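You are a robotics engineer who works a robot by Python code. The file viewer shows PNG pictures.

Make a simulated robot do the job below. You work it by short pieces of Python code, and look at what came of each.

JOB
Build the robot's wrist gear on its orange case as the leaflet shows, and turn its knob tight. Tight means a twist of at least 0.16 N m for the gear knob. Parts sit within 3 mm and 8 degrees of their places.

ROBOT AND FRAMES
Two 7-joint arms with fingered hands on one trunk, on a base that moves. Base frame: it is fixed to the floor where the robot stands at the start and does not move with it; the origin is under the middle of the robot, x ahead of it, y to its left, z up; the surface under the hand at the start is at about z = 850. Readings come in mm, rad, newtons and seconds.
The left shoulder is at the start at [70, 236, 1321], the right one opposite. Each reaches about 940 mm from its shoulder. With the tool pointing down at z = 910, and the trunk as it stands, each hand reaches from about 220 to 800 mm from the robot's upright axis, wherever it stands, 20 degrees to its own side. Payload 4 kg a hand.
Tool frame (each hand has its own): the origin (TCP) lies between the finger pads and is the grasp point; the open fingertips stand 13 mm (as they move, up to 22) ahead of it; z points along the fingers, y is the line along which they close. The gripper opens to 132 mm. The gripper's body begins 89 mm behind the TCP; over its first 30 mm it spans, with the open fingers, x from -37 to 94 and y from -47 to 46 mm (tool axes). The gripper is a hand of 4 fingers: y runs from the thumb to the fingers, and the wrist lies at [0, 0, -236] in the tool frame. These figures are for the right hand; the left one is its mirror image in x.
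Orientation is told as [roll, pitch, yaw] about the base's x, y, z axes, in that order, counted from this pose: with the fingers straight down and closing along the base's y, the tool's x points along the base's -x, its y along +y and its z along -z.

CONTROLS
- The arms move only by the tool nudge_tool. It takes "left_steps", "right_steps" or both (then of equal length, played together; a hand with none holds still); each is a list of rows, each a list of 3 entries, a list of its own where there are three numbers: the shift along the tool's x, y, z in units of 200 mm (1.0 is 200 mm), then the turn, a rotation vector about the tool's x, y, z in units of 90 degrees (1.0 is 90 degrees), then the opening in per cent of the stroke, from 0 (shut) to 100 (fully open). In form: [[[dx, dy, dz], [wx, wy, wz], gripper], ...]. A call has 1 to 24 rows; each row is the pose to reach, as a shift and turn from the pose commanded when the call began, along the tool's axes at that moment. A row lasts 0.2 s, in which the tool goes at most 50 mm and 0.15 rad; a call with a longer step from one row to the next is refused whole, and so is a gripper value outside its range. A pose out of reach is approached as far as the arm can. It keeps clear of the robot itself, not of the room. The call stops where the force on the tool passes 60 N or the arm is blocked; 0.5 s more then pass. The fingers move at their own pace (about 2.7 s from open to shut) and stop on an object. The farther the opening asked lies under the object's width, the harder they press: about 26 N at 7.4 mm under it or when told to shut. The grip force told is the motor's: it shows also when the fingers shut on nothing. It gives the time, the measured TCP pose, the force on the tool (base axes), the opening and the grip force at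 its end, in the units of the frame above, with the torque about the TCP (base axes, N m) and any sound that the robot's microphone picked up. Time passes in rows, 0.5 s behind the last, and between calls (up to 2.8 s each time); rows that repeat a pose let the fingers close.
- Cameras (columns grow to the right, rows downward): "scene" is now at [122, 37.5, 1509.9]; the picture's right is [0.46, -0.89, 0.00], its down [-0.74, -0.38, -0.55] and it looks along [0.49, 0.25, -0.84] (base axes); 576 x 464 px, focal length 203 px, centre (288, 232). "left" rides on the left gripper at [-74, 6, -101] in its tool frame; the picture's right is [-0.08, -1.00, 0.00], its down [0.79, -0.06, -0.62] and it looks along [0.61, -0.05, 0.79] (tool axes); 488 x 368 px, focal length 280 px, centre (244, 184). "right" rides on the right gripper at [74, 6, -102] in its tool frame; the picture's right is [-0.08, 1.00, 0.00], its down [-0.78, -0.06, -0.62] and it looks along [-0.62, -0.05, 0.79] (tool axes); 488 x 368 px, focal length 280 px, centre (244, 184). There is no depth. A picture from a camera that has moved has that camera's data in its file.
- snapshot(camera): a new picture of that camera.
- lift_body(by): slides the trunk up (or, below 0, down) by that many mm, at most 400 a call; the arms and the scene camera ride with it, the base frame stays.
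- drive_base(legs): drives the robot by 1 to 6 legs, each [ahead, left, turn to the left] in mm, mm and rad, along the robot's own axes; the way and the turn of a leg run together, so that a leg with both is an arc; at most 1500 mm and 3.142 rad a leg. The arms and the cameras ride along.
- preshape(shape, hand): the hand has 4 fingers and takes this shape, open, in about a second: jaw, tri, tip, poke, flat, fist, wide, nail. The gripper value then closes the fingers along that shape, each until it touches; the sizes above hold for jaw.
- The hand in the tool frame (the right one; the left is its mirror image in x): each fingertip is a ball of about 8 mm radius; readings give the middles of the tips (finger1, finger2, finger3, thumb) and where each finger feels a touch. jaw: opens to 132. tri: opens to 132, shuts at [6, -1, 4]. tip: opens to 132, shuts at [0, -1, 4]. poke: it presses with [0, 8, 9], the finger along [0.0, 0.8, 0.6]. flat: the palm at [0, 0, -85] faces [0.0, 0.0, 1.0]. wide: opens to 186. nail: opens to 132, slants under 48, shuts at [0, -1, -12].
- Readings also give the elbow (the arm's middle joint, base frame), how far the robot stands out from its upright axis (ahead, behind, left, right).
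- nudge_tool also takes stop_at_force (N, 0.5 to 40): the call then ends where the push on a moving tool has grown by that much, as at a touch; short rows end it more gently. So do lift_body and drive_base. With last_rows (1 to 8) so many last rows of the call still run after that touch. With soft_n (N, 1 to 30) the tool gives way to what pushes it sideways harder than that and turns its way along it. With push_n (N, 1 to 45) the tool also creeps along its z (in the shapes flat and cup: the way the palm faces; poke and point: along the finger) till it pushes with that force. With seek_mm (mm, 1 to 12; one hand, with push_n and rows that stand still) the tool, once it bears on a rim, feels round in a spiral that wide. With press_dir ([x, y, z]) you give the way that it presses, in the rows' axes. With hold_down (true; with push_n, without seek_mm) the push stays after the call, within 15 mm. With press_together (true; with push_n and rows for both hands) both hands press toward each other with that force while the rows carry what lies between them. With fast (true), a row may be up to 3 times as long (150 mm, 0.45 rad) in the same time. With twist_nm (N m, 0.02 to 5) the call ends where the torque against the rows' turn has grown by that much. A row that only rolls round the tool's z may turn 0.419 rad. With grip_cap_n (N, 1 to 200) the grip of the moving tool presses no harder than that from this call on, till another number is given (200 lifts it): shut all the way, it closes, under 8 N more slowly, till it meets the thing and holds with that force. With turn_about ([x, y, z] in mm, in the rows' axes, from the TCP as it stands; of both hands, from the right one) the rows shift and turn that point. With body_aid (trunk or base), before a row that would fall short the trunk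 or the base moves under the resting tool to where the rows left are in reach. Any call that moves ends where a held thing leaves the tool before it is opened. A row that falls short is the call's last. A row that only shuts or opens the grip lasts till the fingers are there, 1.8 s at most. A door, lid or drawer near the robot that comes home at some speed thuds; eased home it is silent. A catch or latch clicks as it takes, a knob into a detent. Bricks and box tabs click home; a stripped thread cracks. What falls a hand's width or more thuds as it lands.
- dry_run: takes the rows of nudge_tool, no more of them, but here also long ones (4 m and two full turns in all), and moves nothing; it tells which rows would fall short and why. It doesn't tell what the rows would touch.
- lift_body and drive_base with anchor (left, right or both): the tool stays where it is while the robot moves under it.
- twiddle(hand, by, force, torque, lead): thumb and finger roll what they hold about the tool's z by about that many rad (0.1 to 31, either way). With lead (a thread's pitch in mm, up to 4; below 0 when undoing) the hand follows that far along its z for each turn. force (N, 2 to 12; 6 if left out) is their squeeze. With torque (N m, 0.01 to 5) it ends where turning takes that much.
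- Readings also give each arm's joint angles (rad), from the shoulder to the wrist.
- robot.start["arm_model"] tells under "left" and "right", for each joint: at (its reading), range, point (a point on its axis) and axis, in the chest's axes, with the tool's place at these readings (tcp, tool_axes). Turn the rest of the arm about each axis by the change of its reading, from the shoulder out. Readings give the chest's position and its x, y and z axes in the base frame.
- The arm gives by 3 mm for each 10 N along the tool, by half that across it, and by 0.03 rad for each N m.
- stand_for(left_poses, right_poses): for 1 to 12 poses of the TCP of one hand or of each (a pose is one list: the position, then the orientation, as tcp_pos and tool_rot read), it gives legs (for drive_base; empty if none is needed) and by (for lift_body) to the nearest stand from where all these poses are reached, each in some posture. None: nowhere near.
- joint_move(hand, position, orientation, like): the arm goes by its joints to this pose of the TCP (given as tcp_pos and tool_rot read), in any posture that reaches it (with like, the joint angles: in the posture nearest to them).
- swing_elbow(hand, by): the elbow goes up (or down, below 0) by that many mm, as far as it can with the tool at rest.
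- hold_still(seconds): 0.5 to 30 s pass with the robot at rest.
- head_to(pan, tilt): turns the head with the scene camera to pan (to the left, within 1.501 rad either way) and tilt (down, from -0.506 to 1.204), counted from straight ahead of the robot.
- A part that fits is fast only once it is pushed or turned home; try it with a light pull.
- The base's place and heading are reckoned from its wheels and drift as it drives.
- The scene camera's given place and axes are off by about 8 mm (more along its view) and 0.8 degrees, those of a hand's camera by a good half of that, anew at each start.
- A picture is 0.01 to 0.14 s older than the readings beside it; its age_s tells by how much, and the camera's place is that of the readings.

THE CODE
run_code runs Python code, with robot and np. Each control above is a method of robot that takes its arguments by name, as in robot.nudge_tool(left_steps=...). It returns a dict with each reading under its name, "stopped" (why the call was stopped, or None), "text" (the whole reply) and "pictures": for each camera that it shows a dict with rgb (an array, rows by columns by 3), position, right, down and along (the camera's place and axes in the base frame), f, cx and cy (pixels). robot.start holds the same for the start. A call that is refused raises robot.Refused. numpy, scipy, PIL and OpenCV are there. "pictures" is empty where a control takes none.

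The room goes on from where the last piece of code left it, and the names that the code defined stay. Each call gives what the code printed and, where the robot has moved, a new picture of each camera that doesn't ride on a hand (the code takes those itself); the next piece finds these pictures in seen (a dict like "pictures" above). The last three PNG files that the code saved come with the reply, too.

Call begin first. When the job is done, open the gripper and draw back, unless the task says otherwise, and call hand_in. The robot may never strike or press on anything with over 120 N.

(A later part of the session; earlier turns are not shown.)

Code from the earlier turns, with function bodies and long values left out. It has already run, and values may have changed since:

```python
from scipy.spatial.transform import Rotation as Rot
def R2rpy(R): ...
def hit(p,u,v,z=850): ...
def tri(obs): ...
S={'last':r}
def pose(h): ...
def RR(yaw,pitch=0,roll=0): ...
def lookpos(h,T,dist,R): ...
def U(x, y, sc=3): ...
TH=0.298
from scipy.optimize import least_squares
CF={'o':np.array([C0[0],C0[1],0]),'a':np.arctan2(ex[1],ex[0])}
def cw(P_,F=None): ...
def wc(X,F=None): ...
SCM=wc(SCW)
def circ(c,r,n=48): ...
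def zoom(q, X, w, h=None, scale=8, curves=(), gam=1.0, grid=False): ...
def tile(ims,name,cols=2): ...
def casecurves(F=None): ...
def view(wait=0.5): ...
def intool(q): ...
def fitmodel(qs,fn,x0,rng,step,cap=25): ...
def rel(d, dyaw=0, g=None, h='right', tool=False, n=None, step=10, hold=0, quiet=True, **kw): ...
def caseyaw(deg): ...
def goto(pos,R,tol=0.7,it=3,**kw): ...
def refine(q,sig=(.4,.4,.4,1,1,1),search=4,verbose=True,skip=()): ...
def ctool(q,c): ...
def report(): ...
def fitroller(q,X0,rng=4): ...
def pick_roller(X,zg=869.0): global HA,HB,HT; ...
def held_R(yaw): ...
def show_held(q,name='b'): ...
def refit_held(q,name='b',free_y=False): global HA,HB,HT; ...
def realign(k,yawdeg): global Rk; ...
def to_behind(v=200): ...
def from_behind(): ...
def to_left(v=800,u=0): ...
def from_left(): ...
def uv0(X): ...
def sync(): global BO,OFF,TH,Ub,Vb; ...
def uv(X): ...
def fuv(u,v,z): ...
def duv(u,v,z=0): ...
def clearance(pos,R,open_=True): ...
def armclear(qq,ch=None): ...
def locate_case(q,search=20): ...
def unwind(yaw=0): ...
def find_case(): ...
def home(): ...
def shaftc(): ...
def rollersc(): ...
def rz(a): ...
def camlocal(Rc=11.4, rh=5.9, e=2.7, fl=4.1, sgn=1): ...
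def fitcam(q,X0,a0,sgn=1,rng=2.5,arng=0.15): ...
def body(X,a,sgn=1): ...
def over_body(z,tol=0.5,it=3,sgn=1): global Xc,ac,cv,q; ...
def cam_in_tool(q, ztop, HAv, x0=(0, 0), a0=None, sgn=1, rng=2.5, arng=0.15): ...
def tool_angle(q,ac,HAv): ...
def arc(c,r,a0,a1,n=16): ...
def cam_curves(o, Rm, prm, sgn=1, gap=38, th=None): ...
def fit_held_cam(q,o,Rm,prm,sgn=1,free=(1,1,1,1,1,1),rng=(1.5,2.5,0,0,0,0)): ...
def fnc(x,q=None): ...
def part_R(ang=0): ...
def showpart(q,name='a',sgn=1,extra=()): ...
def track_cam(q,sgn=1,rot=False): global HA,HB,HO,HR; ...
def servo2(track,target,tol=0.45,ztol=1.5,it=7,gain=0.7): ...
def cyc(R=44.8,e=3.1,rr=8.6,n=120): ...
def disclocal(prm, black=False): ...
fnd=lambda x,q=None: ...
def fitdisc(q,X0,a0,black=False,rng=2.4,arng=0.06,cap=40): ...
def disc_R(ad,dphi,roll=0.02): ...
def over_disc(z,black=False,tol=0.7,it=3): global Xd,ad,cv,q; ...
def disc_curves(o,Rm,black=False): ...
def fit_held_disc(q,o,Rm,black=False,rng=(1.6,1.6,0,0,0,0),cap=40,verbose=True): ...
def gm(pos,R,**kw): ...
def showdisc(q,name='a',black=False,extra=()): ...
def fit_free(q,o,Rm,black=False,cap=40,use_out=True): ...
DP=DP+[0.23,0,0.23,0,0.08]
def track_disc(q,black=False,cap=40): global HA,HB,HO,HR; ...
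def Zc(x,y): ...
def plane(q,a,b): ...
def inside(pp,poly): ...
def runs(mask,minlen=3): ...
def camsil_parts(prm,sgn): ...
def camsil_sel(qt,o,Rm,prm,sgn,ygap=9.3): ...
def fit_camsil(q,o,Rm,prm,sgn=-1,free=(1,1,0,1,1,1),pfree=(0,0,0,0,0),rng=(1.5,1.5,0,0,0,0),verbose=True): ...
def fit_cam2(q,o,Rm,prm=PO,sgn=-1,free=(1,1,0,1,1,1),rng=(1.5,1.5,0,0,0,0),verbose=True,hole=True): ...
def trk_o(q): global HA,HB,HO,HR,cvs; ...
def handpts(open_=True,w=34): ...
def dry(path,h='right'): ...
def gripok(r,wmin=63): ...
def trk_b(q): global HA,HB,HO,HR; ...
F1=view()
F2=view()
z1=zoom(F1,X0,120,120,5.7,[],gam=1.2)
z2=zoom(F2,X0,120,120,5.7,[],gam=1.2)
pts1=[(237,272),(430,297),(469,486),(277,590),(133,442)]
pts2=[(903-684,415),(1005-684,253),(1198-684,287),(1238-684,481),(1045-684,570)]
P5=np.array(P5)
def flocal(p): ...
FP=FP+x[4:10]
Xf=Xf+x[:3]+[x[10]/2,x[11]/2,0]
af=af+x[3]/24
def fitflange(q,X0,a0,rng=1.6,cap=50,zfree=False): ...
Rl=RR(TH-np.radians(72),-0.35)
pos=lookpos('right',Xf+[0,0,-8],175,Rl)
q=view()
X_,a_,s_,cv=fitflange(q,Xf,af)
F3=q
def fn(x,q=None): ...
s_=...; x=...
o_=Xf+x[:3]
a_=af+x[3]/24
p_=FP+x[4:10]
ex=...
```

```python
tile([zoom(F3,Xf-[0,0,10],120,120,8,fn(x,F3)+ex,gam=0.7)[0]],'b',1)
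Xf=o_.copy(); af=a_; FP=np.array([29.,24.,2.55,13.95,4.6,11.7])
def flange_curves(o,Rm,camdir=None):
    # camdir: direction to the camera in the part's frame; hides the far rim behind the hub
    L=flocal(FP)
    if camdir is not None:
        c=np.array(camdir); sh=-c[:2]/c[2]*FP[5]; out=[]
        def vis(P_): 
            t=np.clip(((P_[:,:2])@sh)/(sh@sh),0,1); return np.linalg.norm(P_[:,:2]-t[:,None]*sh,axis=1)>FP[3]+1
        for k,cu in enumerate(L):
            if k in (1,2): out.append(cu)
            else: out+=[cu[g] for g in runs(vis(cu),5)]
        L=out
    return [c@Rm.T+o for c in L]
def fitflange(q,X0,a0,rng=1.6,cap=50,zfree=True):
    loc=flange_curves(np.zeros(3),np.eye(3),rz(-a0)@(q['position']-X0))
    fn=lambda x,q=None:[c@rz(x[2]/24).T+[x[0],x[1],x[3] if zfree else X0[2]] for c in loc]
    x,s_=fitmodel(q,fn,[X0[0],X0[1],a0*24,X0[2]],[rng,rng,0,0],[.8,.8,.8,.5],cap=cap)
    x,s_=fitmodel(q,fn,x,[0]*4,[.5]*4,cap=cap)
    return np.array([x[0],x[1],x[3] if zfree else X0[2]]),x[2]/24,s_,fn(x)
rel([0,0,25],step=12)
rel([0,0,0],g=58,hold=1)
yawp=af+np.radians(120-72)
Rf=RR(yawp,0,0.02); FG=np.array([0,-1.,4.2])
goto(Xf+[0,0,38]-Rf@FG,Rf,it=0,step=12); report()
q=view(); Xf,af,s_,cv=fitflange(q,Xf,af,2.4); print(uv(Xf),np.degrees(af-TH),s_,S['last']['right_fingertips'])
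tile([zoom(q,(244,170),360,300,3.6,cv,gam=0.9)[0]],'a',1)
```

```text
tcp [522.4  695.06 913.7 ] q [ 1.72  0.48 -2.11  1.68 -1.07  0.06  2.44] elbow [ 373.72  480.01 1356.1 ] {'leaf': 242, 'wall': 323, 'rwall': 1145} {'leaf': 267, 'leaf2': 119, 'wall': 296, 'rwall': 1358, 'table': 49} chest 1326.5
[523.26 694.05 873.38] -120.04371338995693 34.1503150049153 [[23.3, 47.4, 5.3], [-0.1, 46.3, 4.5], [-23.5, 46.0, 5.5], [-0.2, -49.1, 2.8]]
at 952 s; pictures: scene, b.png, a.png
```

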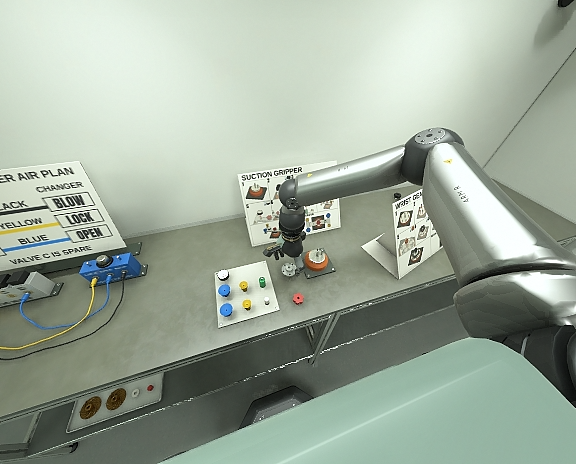

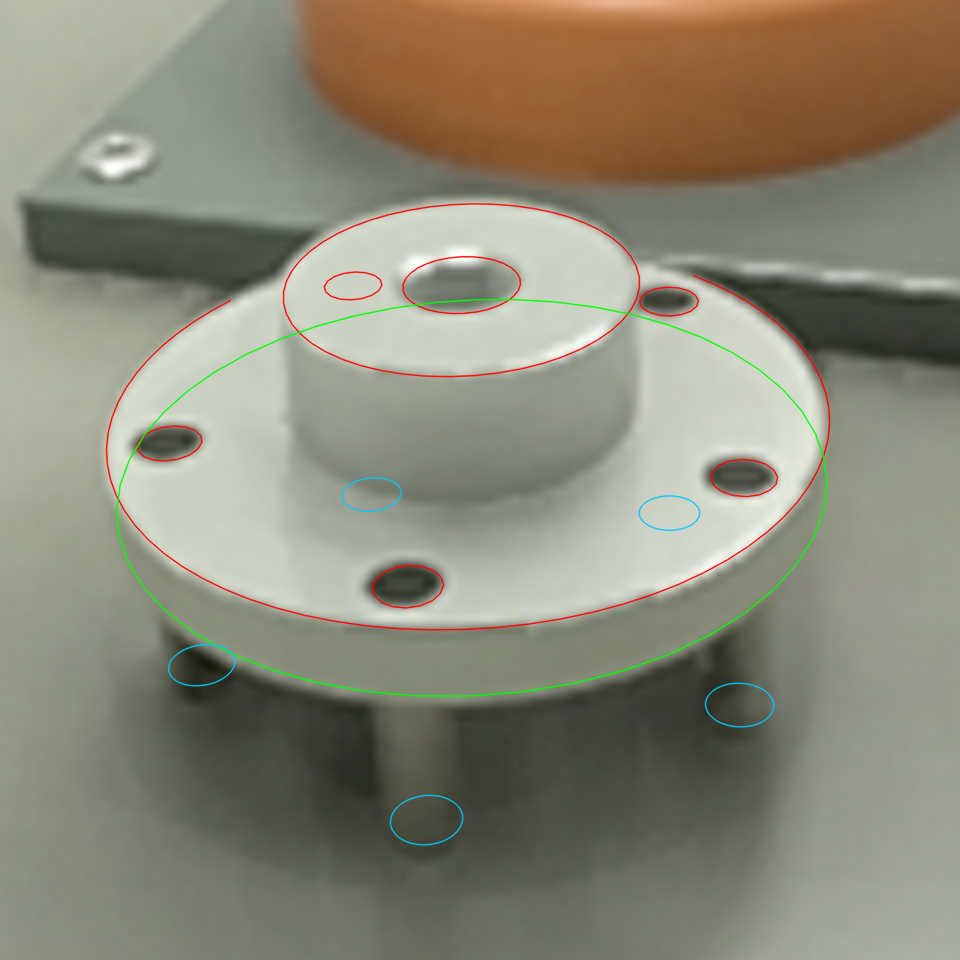

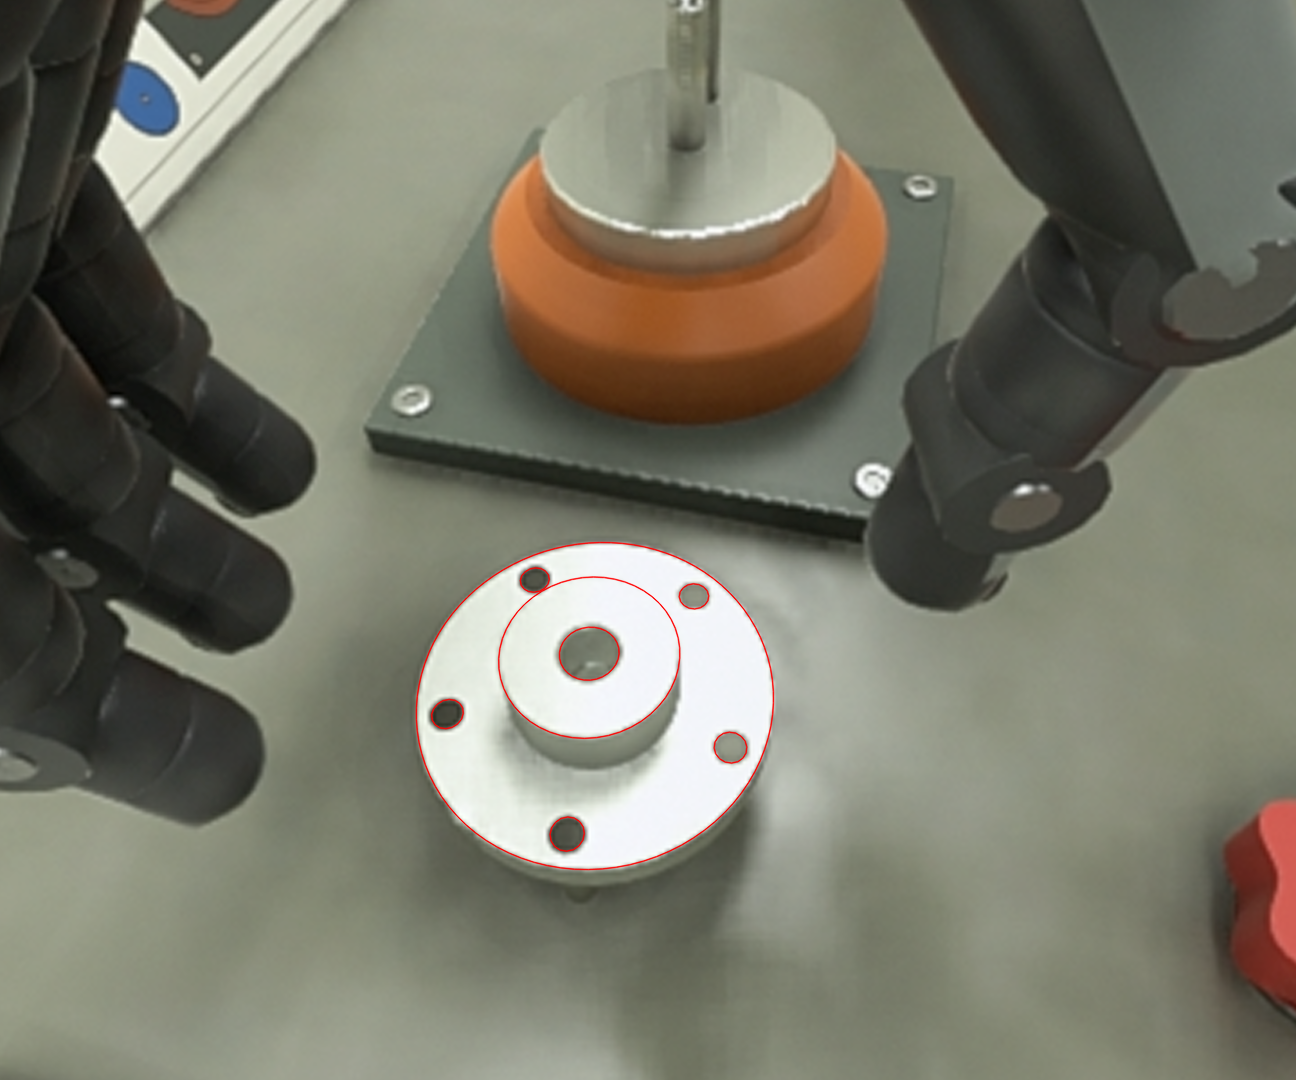

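```python
Rf=RR(yawp,0,0.028); FG=np.array([0,-1.,4.1])
goto(Xf+[0,0,12]-Rf@FG,Rf,it=1,step=8,stop_at_force=4)
for i in range(4):
    q=view(); Xf,af,s_,cv=fitflange(q,Xf,af); t0,Rt=q['tool']; assert s_>15
    e_=Xf+[0,0,-2.3]-(t0+Rt@FG); print('err tool',Rt.T@e_,round(s_,1),Xf[2])
    if np.hypot(*e_[:2])<0.7 and abs(e_[2])<0.7 or i==3: break
    r=rel(e_*(1 if np.linalg.norm(e_)>3 else 0.8),step=4,**({'stop_at_force':4} if e_[2]<-3 else {})); assert not r['stopped']
report()
tile([zoom(q,(244,170),360,300,3.6,cv,gam=0.9)[0]],'a',1)
```

```text
err tool [ 0.85 -1.14 11.73] 32.9 874.2117167957128
err tool [-0.72 -0.2  -0.13] 32.6 874.2765174932581
err tool [ 0.44 -0.19  0.28] 32.4 875.4441290108003
tcp [524.22 693.68 877.9 ] q [ 1.67  0.46 -2.15  1.62 -1.01  0.04  2.41] elbow [ 376.47  491.49 1332.8 ] {'leaf': 222, 'wall': 319, 'rwall': 1151} {'leaf': 271, 'leaf2': 101, 'wall': 294, 'rwall': 1356, 'table': 13} chest 1320.5
at 957 s; pictures: scene, a.png
```

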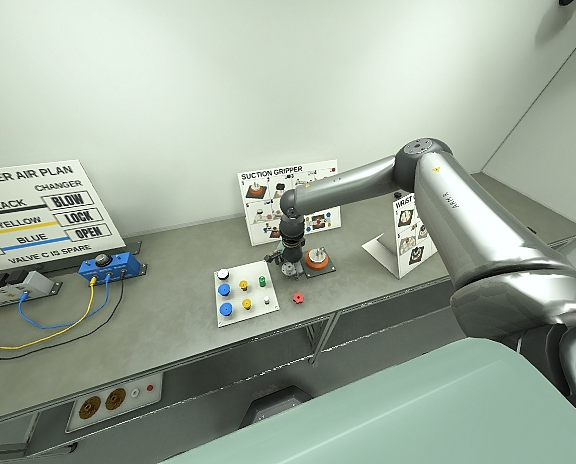

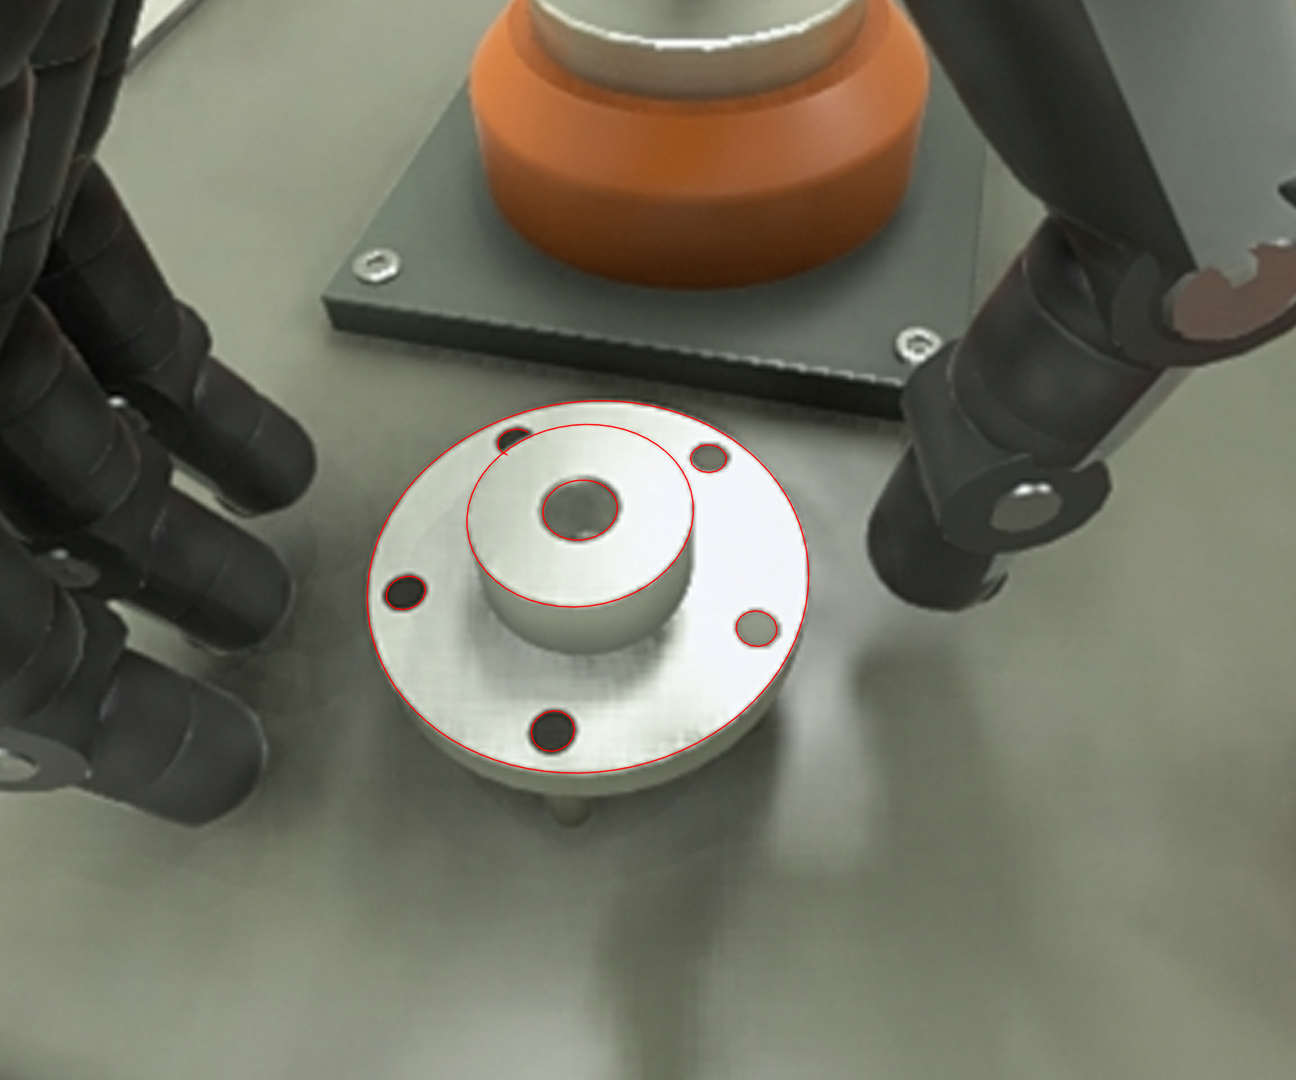

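```python
r=rel([0,0,-1.0])
q=view(); Xf,af,s_,cv=fitflange(q,Xf,af); t0,Rt=q['tool']; print('top in tool',Rt.T@(Xf-t0))
r=rel([0,0,0],g=0,hold=3,grip_cap_n=12,quiet=False); print(r['right_fingertips'],r['right_mean force'])
def fit_held_fl(q,o,Rm,rng=(0,0,0,0,0,0),free=(1,1,1,1,1,1),verbose=True,cap=50):
    qt=intool(q); loc=flange_curves(np.zeros(3),np.eye(3),Rm.T@(qt['position']-o)); idx=np.where(free)[0]
    def full(y): x=np.zeros(6); x[idx]=y; return x
    def ps_(y): x=full(y); return o+x[:3],Rot.from_rotvec(x[3:6]/24).as_matrix()@Rm
    def fn(y,q=None): a,b=ps_(y); return [c@b.T+a for c in loc]
    y,s_=fitmodel(qt,fn,np.zeros(len(idx)),np.array(rng)[idx],[.8]*len(idx),cap=cap)
    for i in range(2): y,s_=fitmodel(qt,fn,y,[0]*len(idx),[.5]*len(idx),cap=cap)
    a,b=ps_(y)
    if verbose: print('d',full(y),round(s_,1),'o',a,'up',b[:,2]*100)
    return a,b,s_
HO=Rt.T@(Xf-t0); HR=Rt.T@rz(af)
q=view(); HO,HR,s_=fit_held_fl(q,HO,HR,rng=(1.6,4,0,0,0,0))
r=rel([0,0,10],step=4,quiet=False)
q=view(); HO,HR,s_=fit_held_fl(q,HO,HR,rng=(.8,1.6,0,0,0,0)); print(S['last']['right_mean force'])
q=view(2); HO,HR,s_=fit_held_fl(q,HO,HR); print(S['last']['right_mean force'],S['last']['right_fingertips'],S['last'].get('right_touch'))
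tile([zoom(q,(244,170),360,300,3.6,[ctool(q,c) for c in flange_curves(HO,HR)],gam=0.9)[0]],'a',1)
```

```text
top in tool [ 0.71 -1.69  1.25]
right t 960.4 pos [318.2, 796.5, 875.7] rot [0.028, 0.001, -1.015] F [0.2, 0.0, -0.2] M [-0.04, -0.01, 0.0] w 47.8 gf 12.5 stop None
   | right_touch: [[19.1, 21.2, 4.8], [-0.4, 26.0, 5.0], [-19.1, 18.5, 4.9], [-0.1, -30.6, 4.5]]
   | right joints allow a turn about the tool's z of: [0.698, -5.585]
[[22.4, 26.2, 4.9], [0.0, 33.8, 4.6], [-22.8, 22.6, 6.2], [0.1, -38.3, 4.4]] [0.18, 0.06, 0.43]
d [ 0.06 -0.19  0.17 -0.06  0.02  0.2 ] 31.1 o [ 0.77 -1.88  1.42] up [ -0.02   2.56 -99.97]
right t 961.9 pos [318.5, 796.9, 885.4] rot [0.03, 0.001, -1.015] F [-0.2, 0.7, -0.9] M [0.0, 0.0, -0.05] w 45.4 gf 11.5 stop None
   | right_touch: [[19.0, 20.3, 4.7], [-0.4, 25.9, 4.7], [-19.4, 18.6, 5.0], [-0.5, -30.0, 4.0]]
   | right joints allow a turn about the tool's z of: [0.698, -5.585]
d [-0.08 -0.15  0.35  0.1  -0.34  0.07] 32.4 o [ 0.7  -2.04  1.77] up [  1.41   2.96 -99.95]
[0.27, 0.54, -0.91]
d [ 0.02  0.01 -0.05  0.    0.01 -0.01] 31.7 o [ 0.72 -2.03  1.73] up [  1.35   2.96 -99.95]
[0.15, 0.08, -1.0] [[23.3, 26.1, 6.2], [0.0, 33.2, 4.2], [-23.1, 21.4, 6.7], [0.4, -37.4, 4.0]] [[18.9, 20.9, 5.3], [0.0, 26.7, 4.8], [-18.8, 18.2, 4.9], [0.3, -30.0, 4.8]]
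at 964 s; pictures: scene, a.png
```

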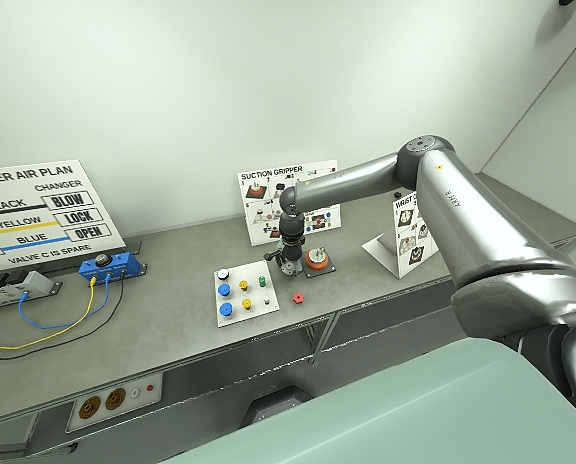

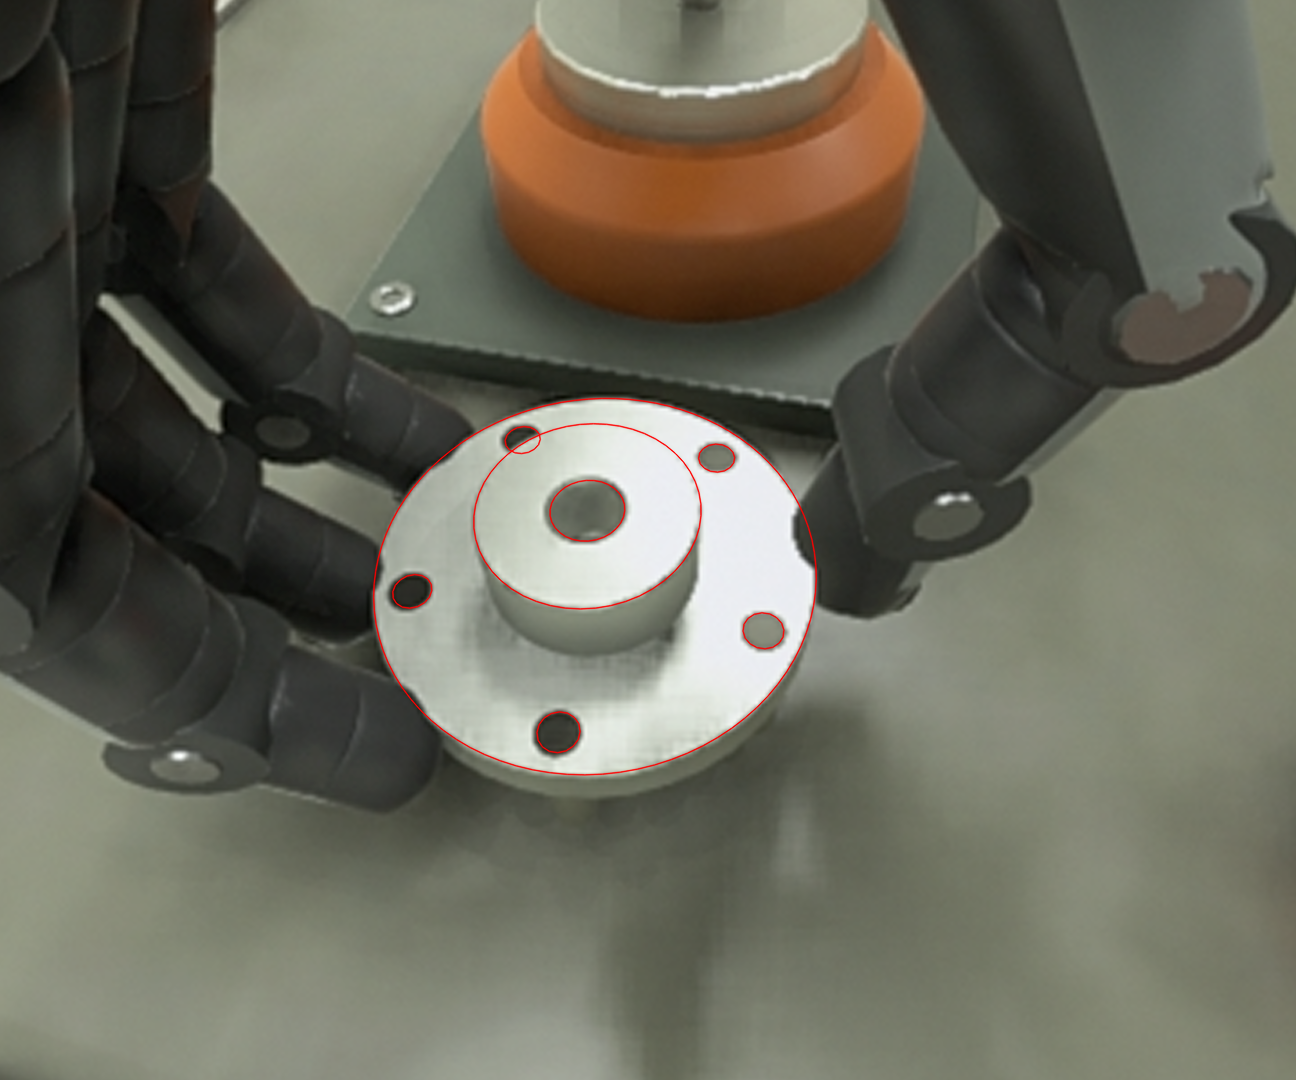

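```python
r=rel([0,0,110],step=20); gripok(r,42)
r=goto(fuv(490,640,1080),RR(TH),it=0,step=25); gripok(r,42)
try: q=home()
finally: report(); gripok(S['last'],42)
HO,HR,s_=fit_held_fl(q,HO,HR,rng=(.8,.8,0,0,0,0))
```

```text
w 45.4 gf 11.5 Fz -0.3 [[19.1, 20.8, 5.2], [0.9, 27.2, 5.1], [-18.4, 17.7, 4.2], [0.4, -29.5, 3.8]]
w 45.4 gf 11.4 Fz -0.6 [[18.6, 21.0, 4.9], [-0.3, 26.5, 4.6], [-19.3, 17.9, 4.4], [0.2, -29.9, 4.2]]
base [-10.28   3.7   -0.02] None
case: n 3 score 186 shift [-10.93 -11.02] turn -0.0287 dz 0.16 res 1.43
tcp [ 471.95 -265.94 1046.2 ] q [ 2.17  0.78 -2.27  1.99 -1.17  0.28  1.12] elbow [ 278.11 -461.59 1456.4 ] {'leaf': 278, 'wall': 369, 'rwall': 201} {'leaf': 178, 'leaf2': 661, 'wall': 362, 'rwall': 393, 'table': 182} chest 1321.2
w 45.7 gf 12.0 Fz -0.8 [[19.0, 20.8, 4.9], [-0.4, 27.1, 4.8], [-19.3, 17.5, 4.5], [0.0, -30.4, 3.4]]
Traceback (most recent call last):
  File "code68", line 14, in home
    return find_case()
  File "code68", line 5, in find_case
    try: locate_case(q)
         ~~~~~~~~~~~^^^
  File "code65", line 22, in locate_case
    _lc(q,search); sync()
    ~~~^^^^^^^^^^
  File "code52", line 22, in locate_case
    assert len(ob)>=3 and np.abs(so.fun[:-1]).max()*.15<1.0
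           ^^^^^^^^^^^^^^^^^^^^^^^^^^^^^^^^^^^^^^^^^^^^^^^^
AssertionError
at 979 s; pictures: scene, b.png
```

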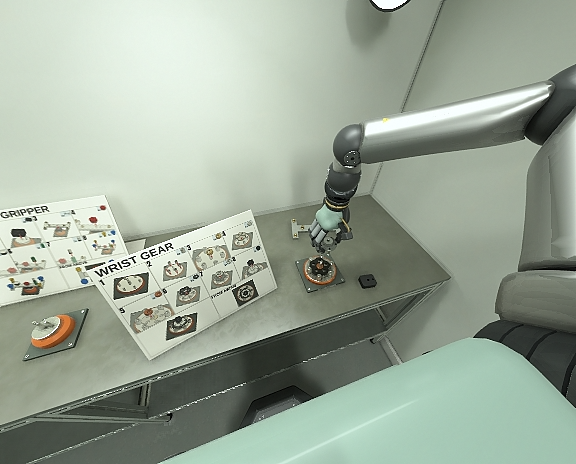

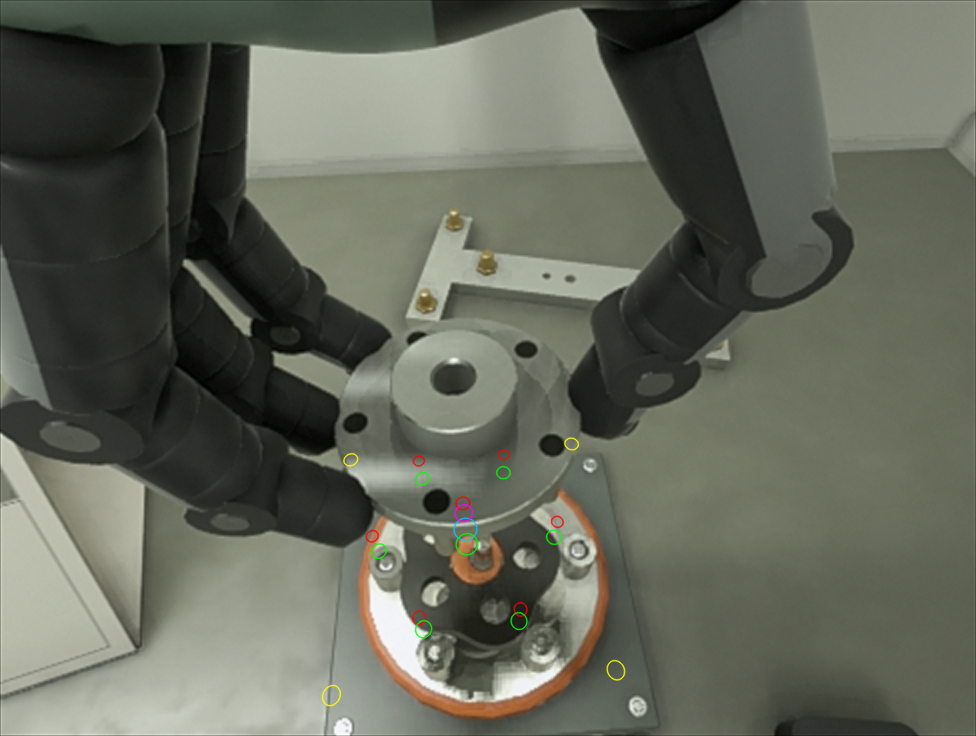

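```python
print(SCM)
q=view()
pix=[U(590,465,2),U(637,706,2),U(344,727,2)]
W=np.array([hit(q,*p_,SCM[0][2]+CF['o'][2]) for p_ in pix]); idx=[int(np.argmin([np.linalg.norm(w-cw(s)) for s in SCM])) for w in W]; print(idx)
L=np.array([SCM[i] for i in idx])
so=least_squares(lambda x:((L@rz(x[2]).T)[:,:2]+x[:2]-W[:,:2]).ravel(),[CF['o'][0],CF['o'][1],CF['a']]); print(so.x-[CF['o'][0],CF['o'][1],CF['a']],so.fun)
CF['o'][:2]=so.x[:2]; CF['a']=so.x[2]; sync()
goto(cw([-75,-45,1020]),RR(caseyaw(0)),it=0); report()
q=view()
try: locate_case(q)
finally: tile([zoom(q,(244,184),488,368,2.4,casecurves(),gam=0.9)[0]],'b',1)
```

```text
[[-65.83  60.79 861.81]
 [ 65.8   60.84 861.66]
 [ 65.83 -60.84 861.81]
 [-65.79 -60.79 861.75]]
[1, 2, 3]
[-11.8  -10.49  -0.02] [ 0.06 -0.1   0.09 -0.11 -0.15  0.21]
tcp [ 459.27 -188.94 1020.5 ] q [ 2.07  0.65 -2.18  2.08 -1.13  0.2   1.35] elbow [ 331.6  -423.63 1447.4 ] {'leaf': 224, 'wall': 381, 'rwall': 241} {'leaf': 114, 'leaf2': 590, 'wall': 375, 'rwall': 470, 'table': 157} chest 1321.2
case: n 3 score 162 shift [-1.63  0.13] turn 0.0004 dz -0.24 res 0.34
at 981 s; pictures: scene, b.png
```

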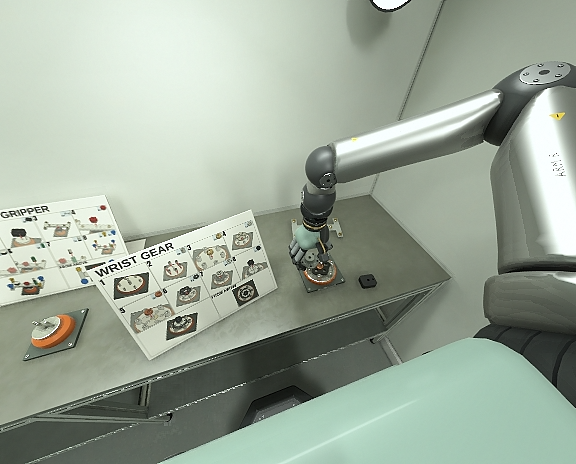

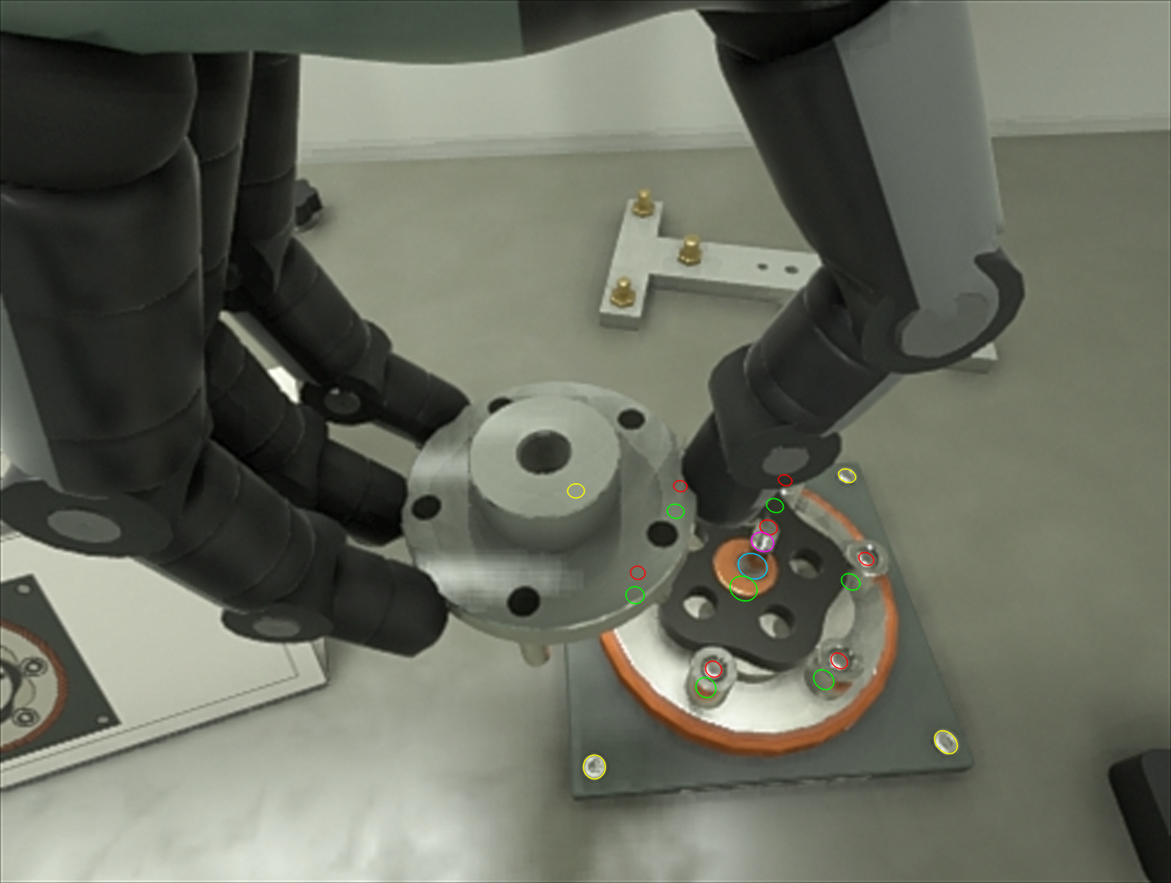

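```python
HO,HR,s_=fit_held_fl(q,HO,HR,rng=(.8,.8,0,0,0,0)); HA=-HR[:,2]; FT=6.2; HB=HO+HA*FT
Rp=part_R(np.radians(72+0.3)); print(R2rpy(rz(-TH)@Rp))
goto(cw([0,0,960])-Rp@HB,Rp,it=0,step=20)
r=goto(cw([0,0,929])-Rp@HB,Rp,it=1,step=8); gripok(r,42)
q=refine(view())
HO,HR,s_=fit_held_fl(q,HO,HR); HA=-HR[:,2]; HB=HO+HA*FT
def flrot(q): return Rot.from_matrix(rz(-CF['a']-np.radians(72))@q['tool'][1]@HR).as_rotvec()*57.3
print('HB',wc(ctool(q,HB)),'rot',flrot(q))
BD=[cw(c@rz(np.radians(-0.9)).T+[-2.9,0.2,893.7]) for c in disclocal(DP,True)]
def showfl(q,name='a'):
    tile([zoom(q,(244,170),360,300,3.8,rollersc()+[cw(circ([0,0,923],3))]+[(c,2) for c in BD]+[(cw(circ(s_,4)),4) for s_ in SCM]+[(ctool(q,c),1) for c in flange_curves(HO,HR)],gam=0.8)[0]],name,1)
showfl(q)
```

```text
d [-0.26  0.11 -0.21  0.11  0.54  0.07] 22.6 o [ 0.46 -1.92  1.52] up [ -0.9    3.41 -99.94]
[ 0.03 -0.01  0.54]
w 45.7 gf 12.4 Fz -1.4 [[19.2, 20.7, 5.0], [0.1, 26.9, 4.2], [-19.2, 17.4, 5.2], [0.4, -29.9, 4.1]]
screws [1, 3] res 0.075 shift [-0.5  -0.11 -0.15]
d [ 0.62  0.08 -0.59 -0.08 -0.12 -0.01] 24.0 o [ 1.08 -1.85  0.92] up [ -0.41   3.1  -99.95]
HB [ -0.19  -2.03 928.87] rot [0.66 0.26 0.19]
at 985 s; pictures: scene, a.png
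```

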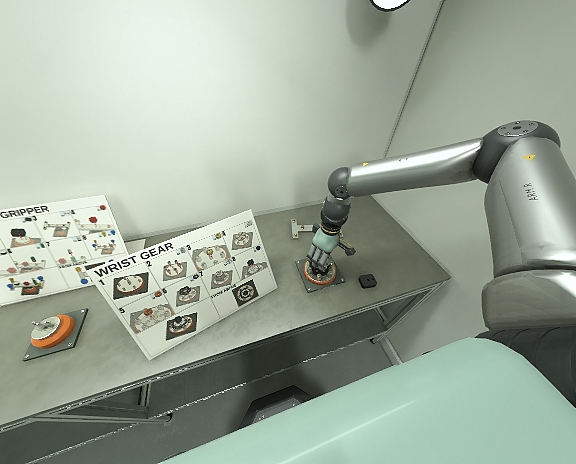

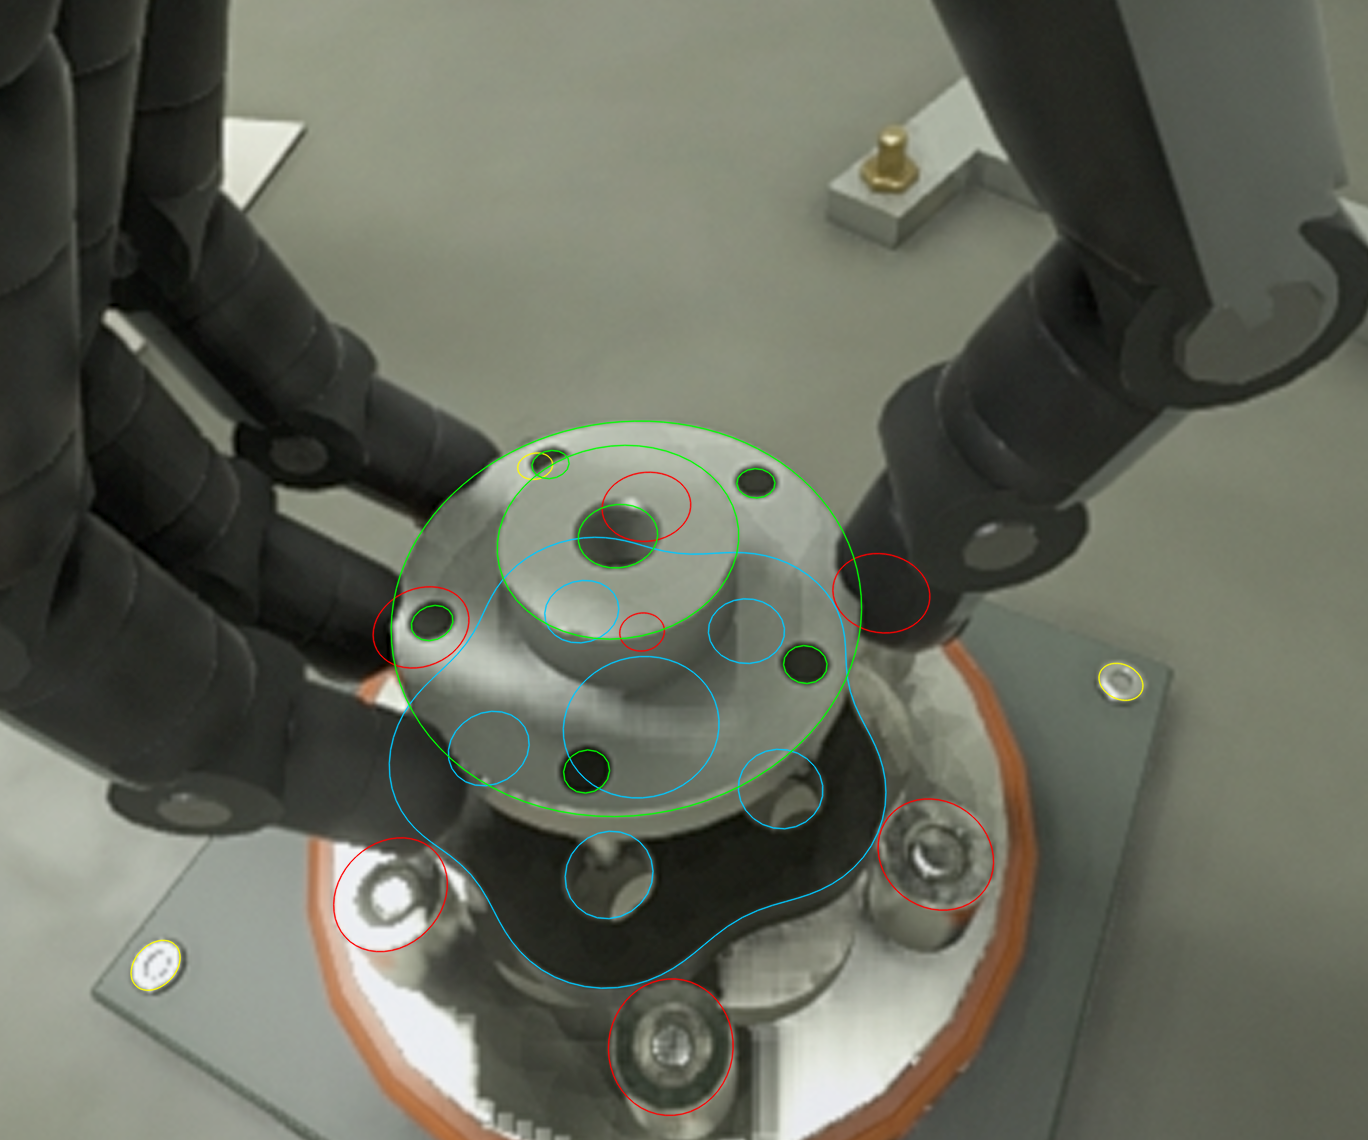

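```python
HO[2]=1.4
def trk_f(q):
    global HO,HR,HA,HB
    o,Rm,s_=fit_held_fl(q,HO,HR,free=(1,1,0,0,0,1),verbose=False)
    assert np.abs(o-HO).max()<1.8 and s_>12,('slip',o-HO,s_)
    d=o-HO; HO,HR=o,Rm; HA=-HR[:,2]; HB=HO+HA*FT; return d[:2],s_
q,e_=servo2(trk_f,cw([0,0,925.5]),tol=0.45,it=5,gain=0.8); print(flrot(q),HO)
r=rel([0,0,-11.5],step=2,stop_at_force=2.5,quiet=False)
q=refine(view()); print(trk_f(q)); print('HB',wc(ctool(q,HB)),'rot',flrot(q),S['last']['right_mean force'])
showfl(q)
```

```text
err(case) [ 0.28  1.79 -2.91] n 2 trk [-0.31  0.03] 24.8 F [-0.18, -0.02, -1.31]
  err(case) [0.6  0.25 0.94] n 1 trk [-0.02  0.03] 23.2 F [-0.28, -0.11, -0.97]
  err(case) [-0.02  0.56  0.09] n 2 trk [ 0.01 -0.02] 24.4 F [0.06, -0.23, -0.98]
  err(case) [-0.05  0.51  0.02] n 2 trk [0. 0.] 23.8 F [-0.05, 0.06, -0.96]
  err(case) [-0.25  0.76 -1.  ] n 2 trk [-0.01 -0.01] 23.2 F [0.08, 0.1, -1.2]
  err(case) [-0.18  0.21  0.6 ] n 2 trk [0.01 0.  ] 24.1 F [0.38, 0.37, -0.69]
[0.66 0.21 0.15] [ 0.77 -1.82  1.4 ]
right t 991.6 pos [515.5, -147.4, 922.0] rot [0.041, -0.011, 0.762] F [-0.7, -0.3, -0.4] M [0.01, 0.03, 0.04] w 46.0 gf 12.3 stop None
   | right_touch: [[18.2, 21.3, 5.2], [1.0, 27.3, 4.7], [-18.3, 18.1, 4.9], [-0.7, -30.5, 3.8]]
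   | right joints allow a turn about the tool's z of: [2.618, -3.491]
screws [1, 3] res 0.09 shift [-0.26 -0.21 -0.29]
(array([-0.13,  0.02]), np.float64(22.386068065756287))
HB [ -0.49   1.18 913.68] rot [ 0.66  0.22 -0.01] [0.24, -0.15, -1.28]
at 992 s; pictures: scene, a.png
```

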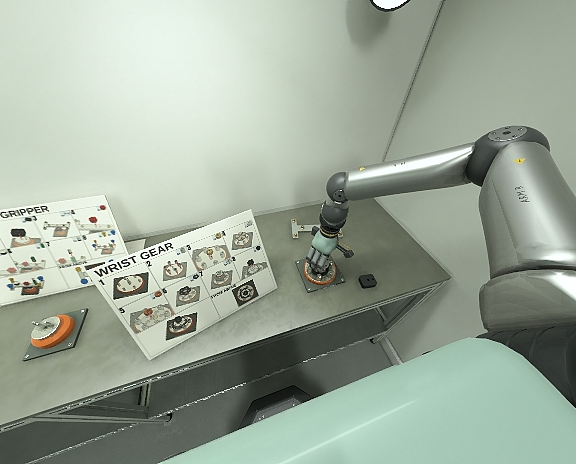

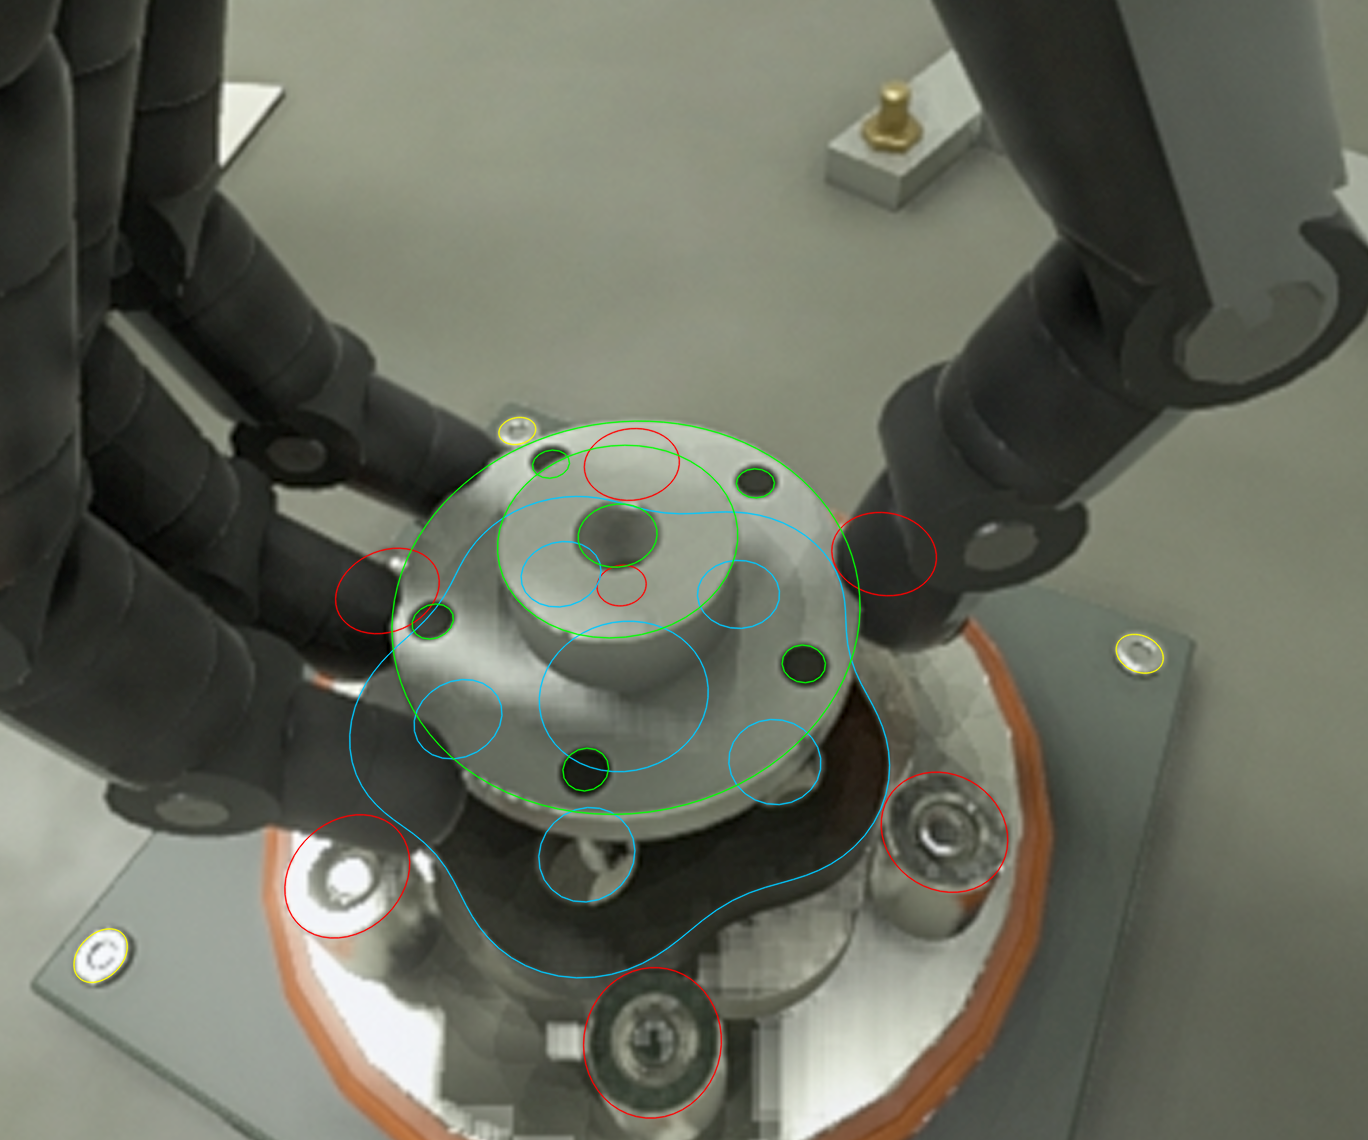

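```python
r=rel(rz(CF['a'])@[0.3,-0.9,0])
_,Rt=pose('right'); dn=[float(x) for x in Rt.T@[0,0,-1]]
r=rel([0,0,0],hold=8,push_n=3,press_dir=dn,quiet=False)
q=refine(view()); print(trk_f(q)); print('HB',wc(ctool(q,HB)),'rot',flrot(q),S['last']['right_mean force'])
showfl(q)
```

```text
right t 994.5 pos [514.0, -148.5, 912.3] rot [0.041, -0.011, 0.762] F [0.2, 0.3, -0.8] M [0.03, 0.0, 0.01] w 46.0 gf 12.2 stop None
   | right_touch: [[19.3, 20.5, 5.3], [0.0, 27.3, 5.0], [-19.3, 18.9, 4.2], [0.5, -30.3, 4.6]]
   | right joints allow a turn about the tool's z of: [2.618, -3.491]
screws [0, 1, 3] res 0.135 shift [-0.34 -0.24  0.08]
(array([-0.18, -0.09]), np.float64(23.7577008617685))
HB [ -0.07   0.34 904.17] rot [ 0.69  0.2  -0.27] [1.05, 0.59, -0.3]
at 995 s; pictures: scene, a.png
```

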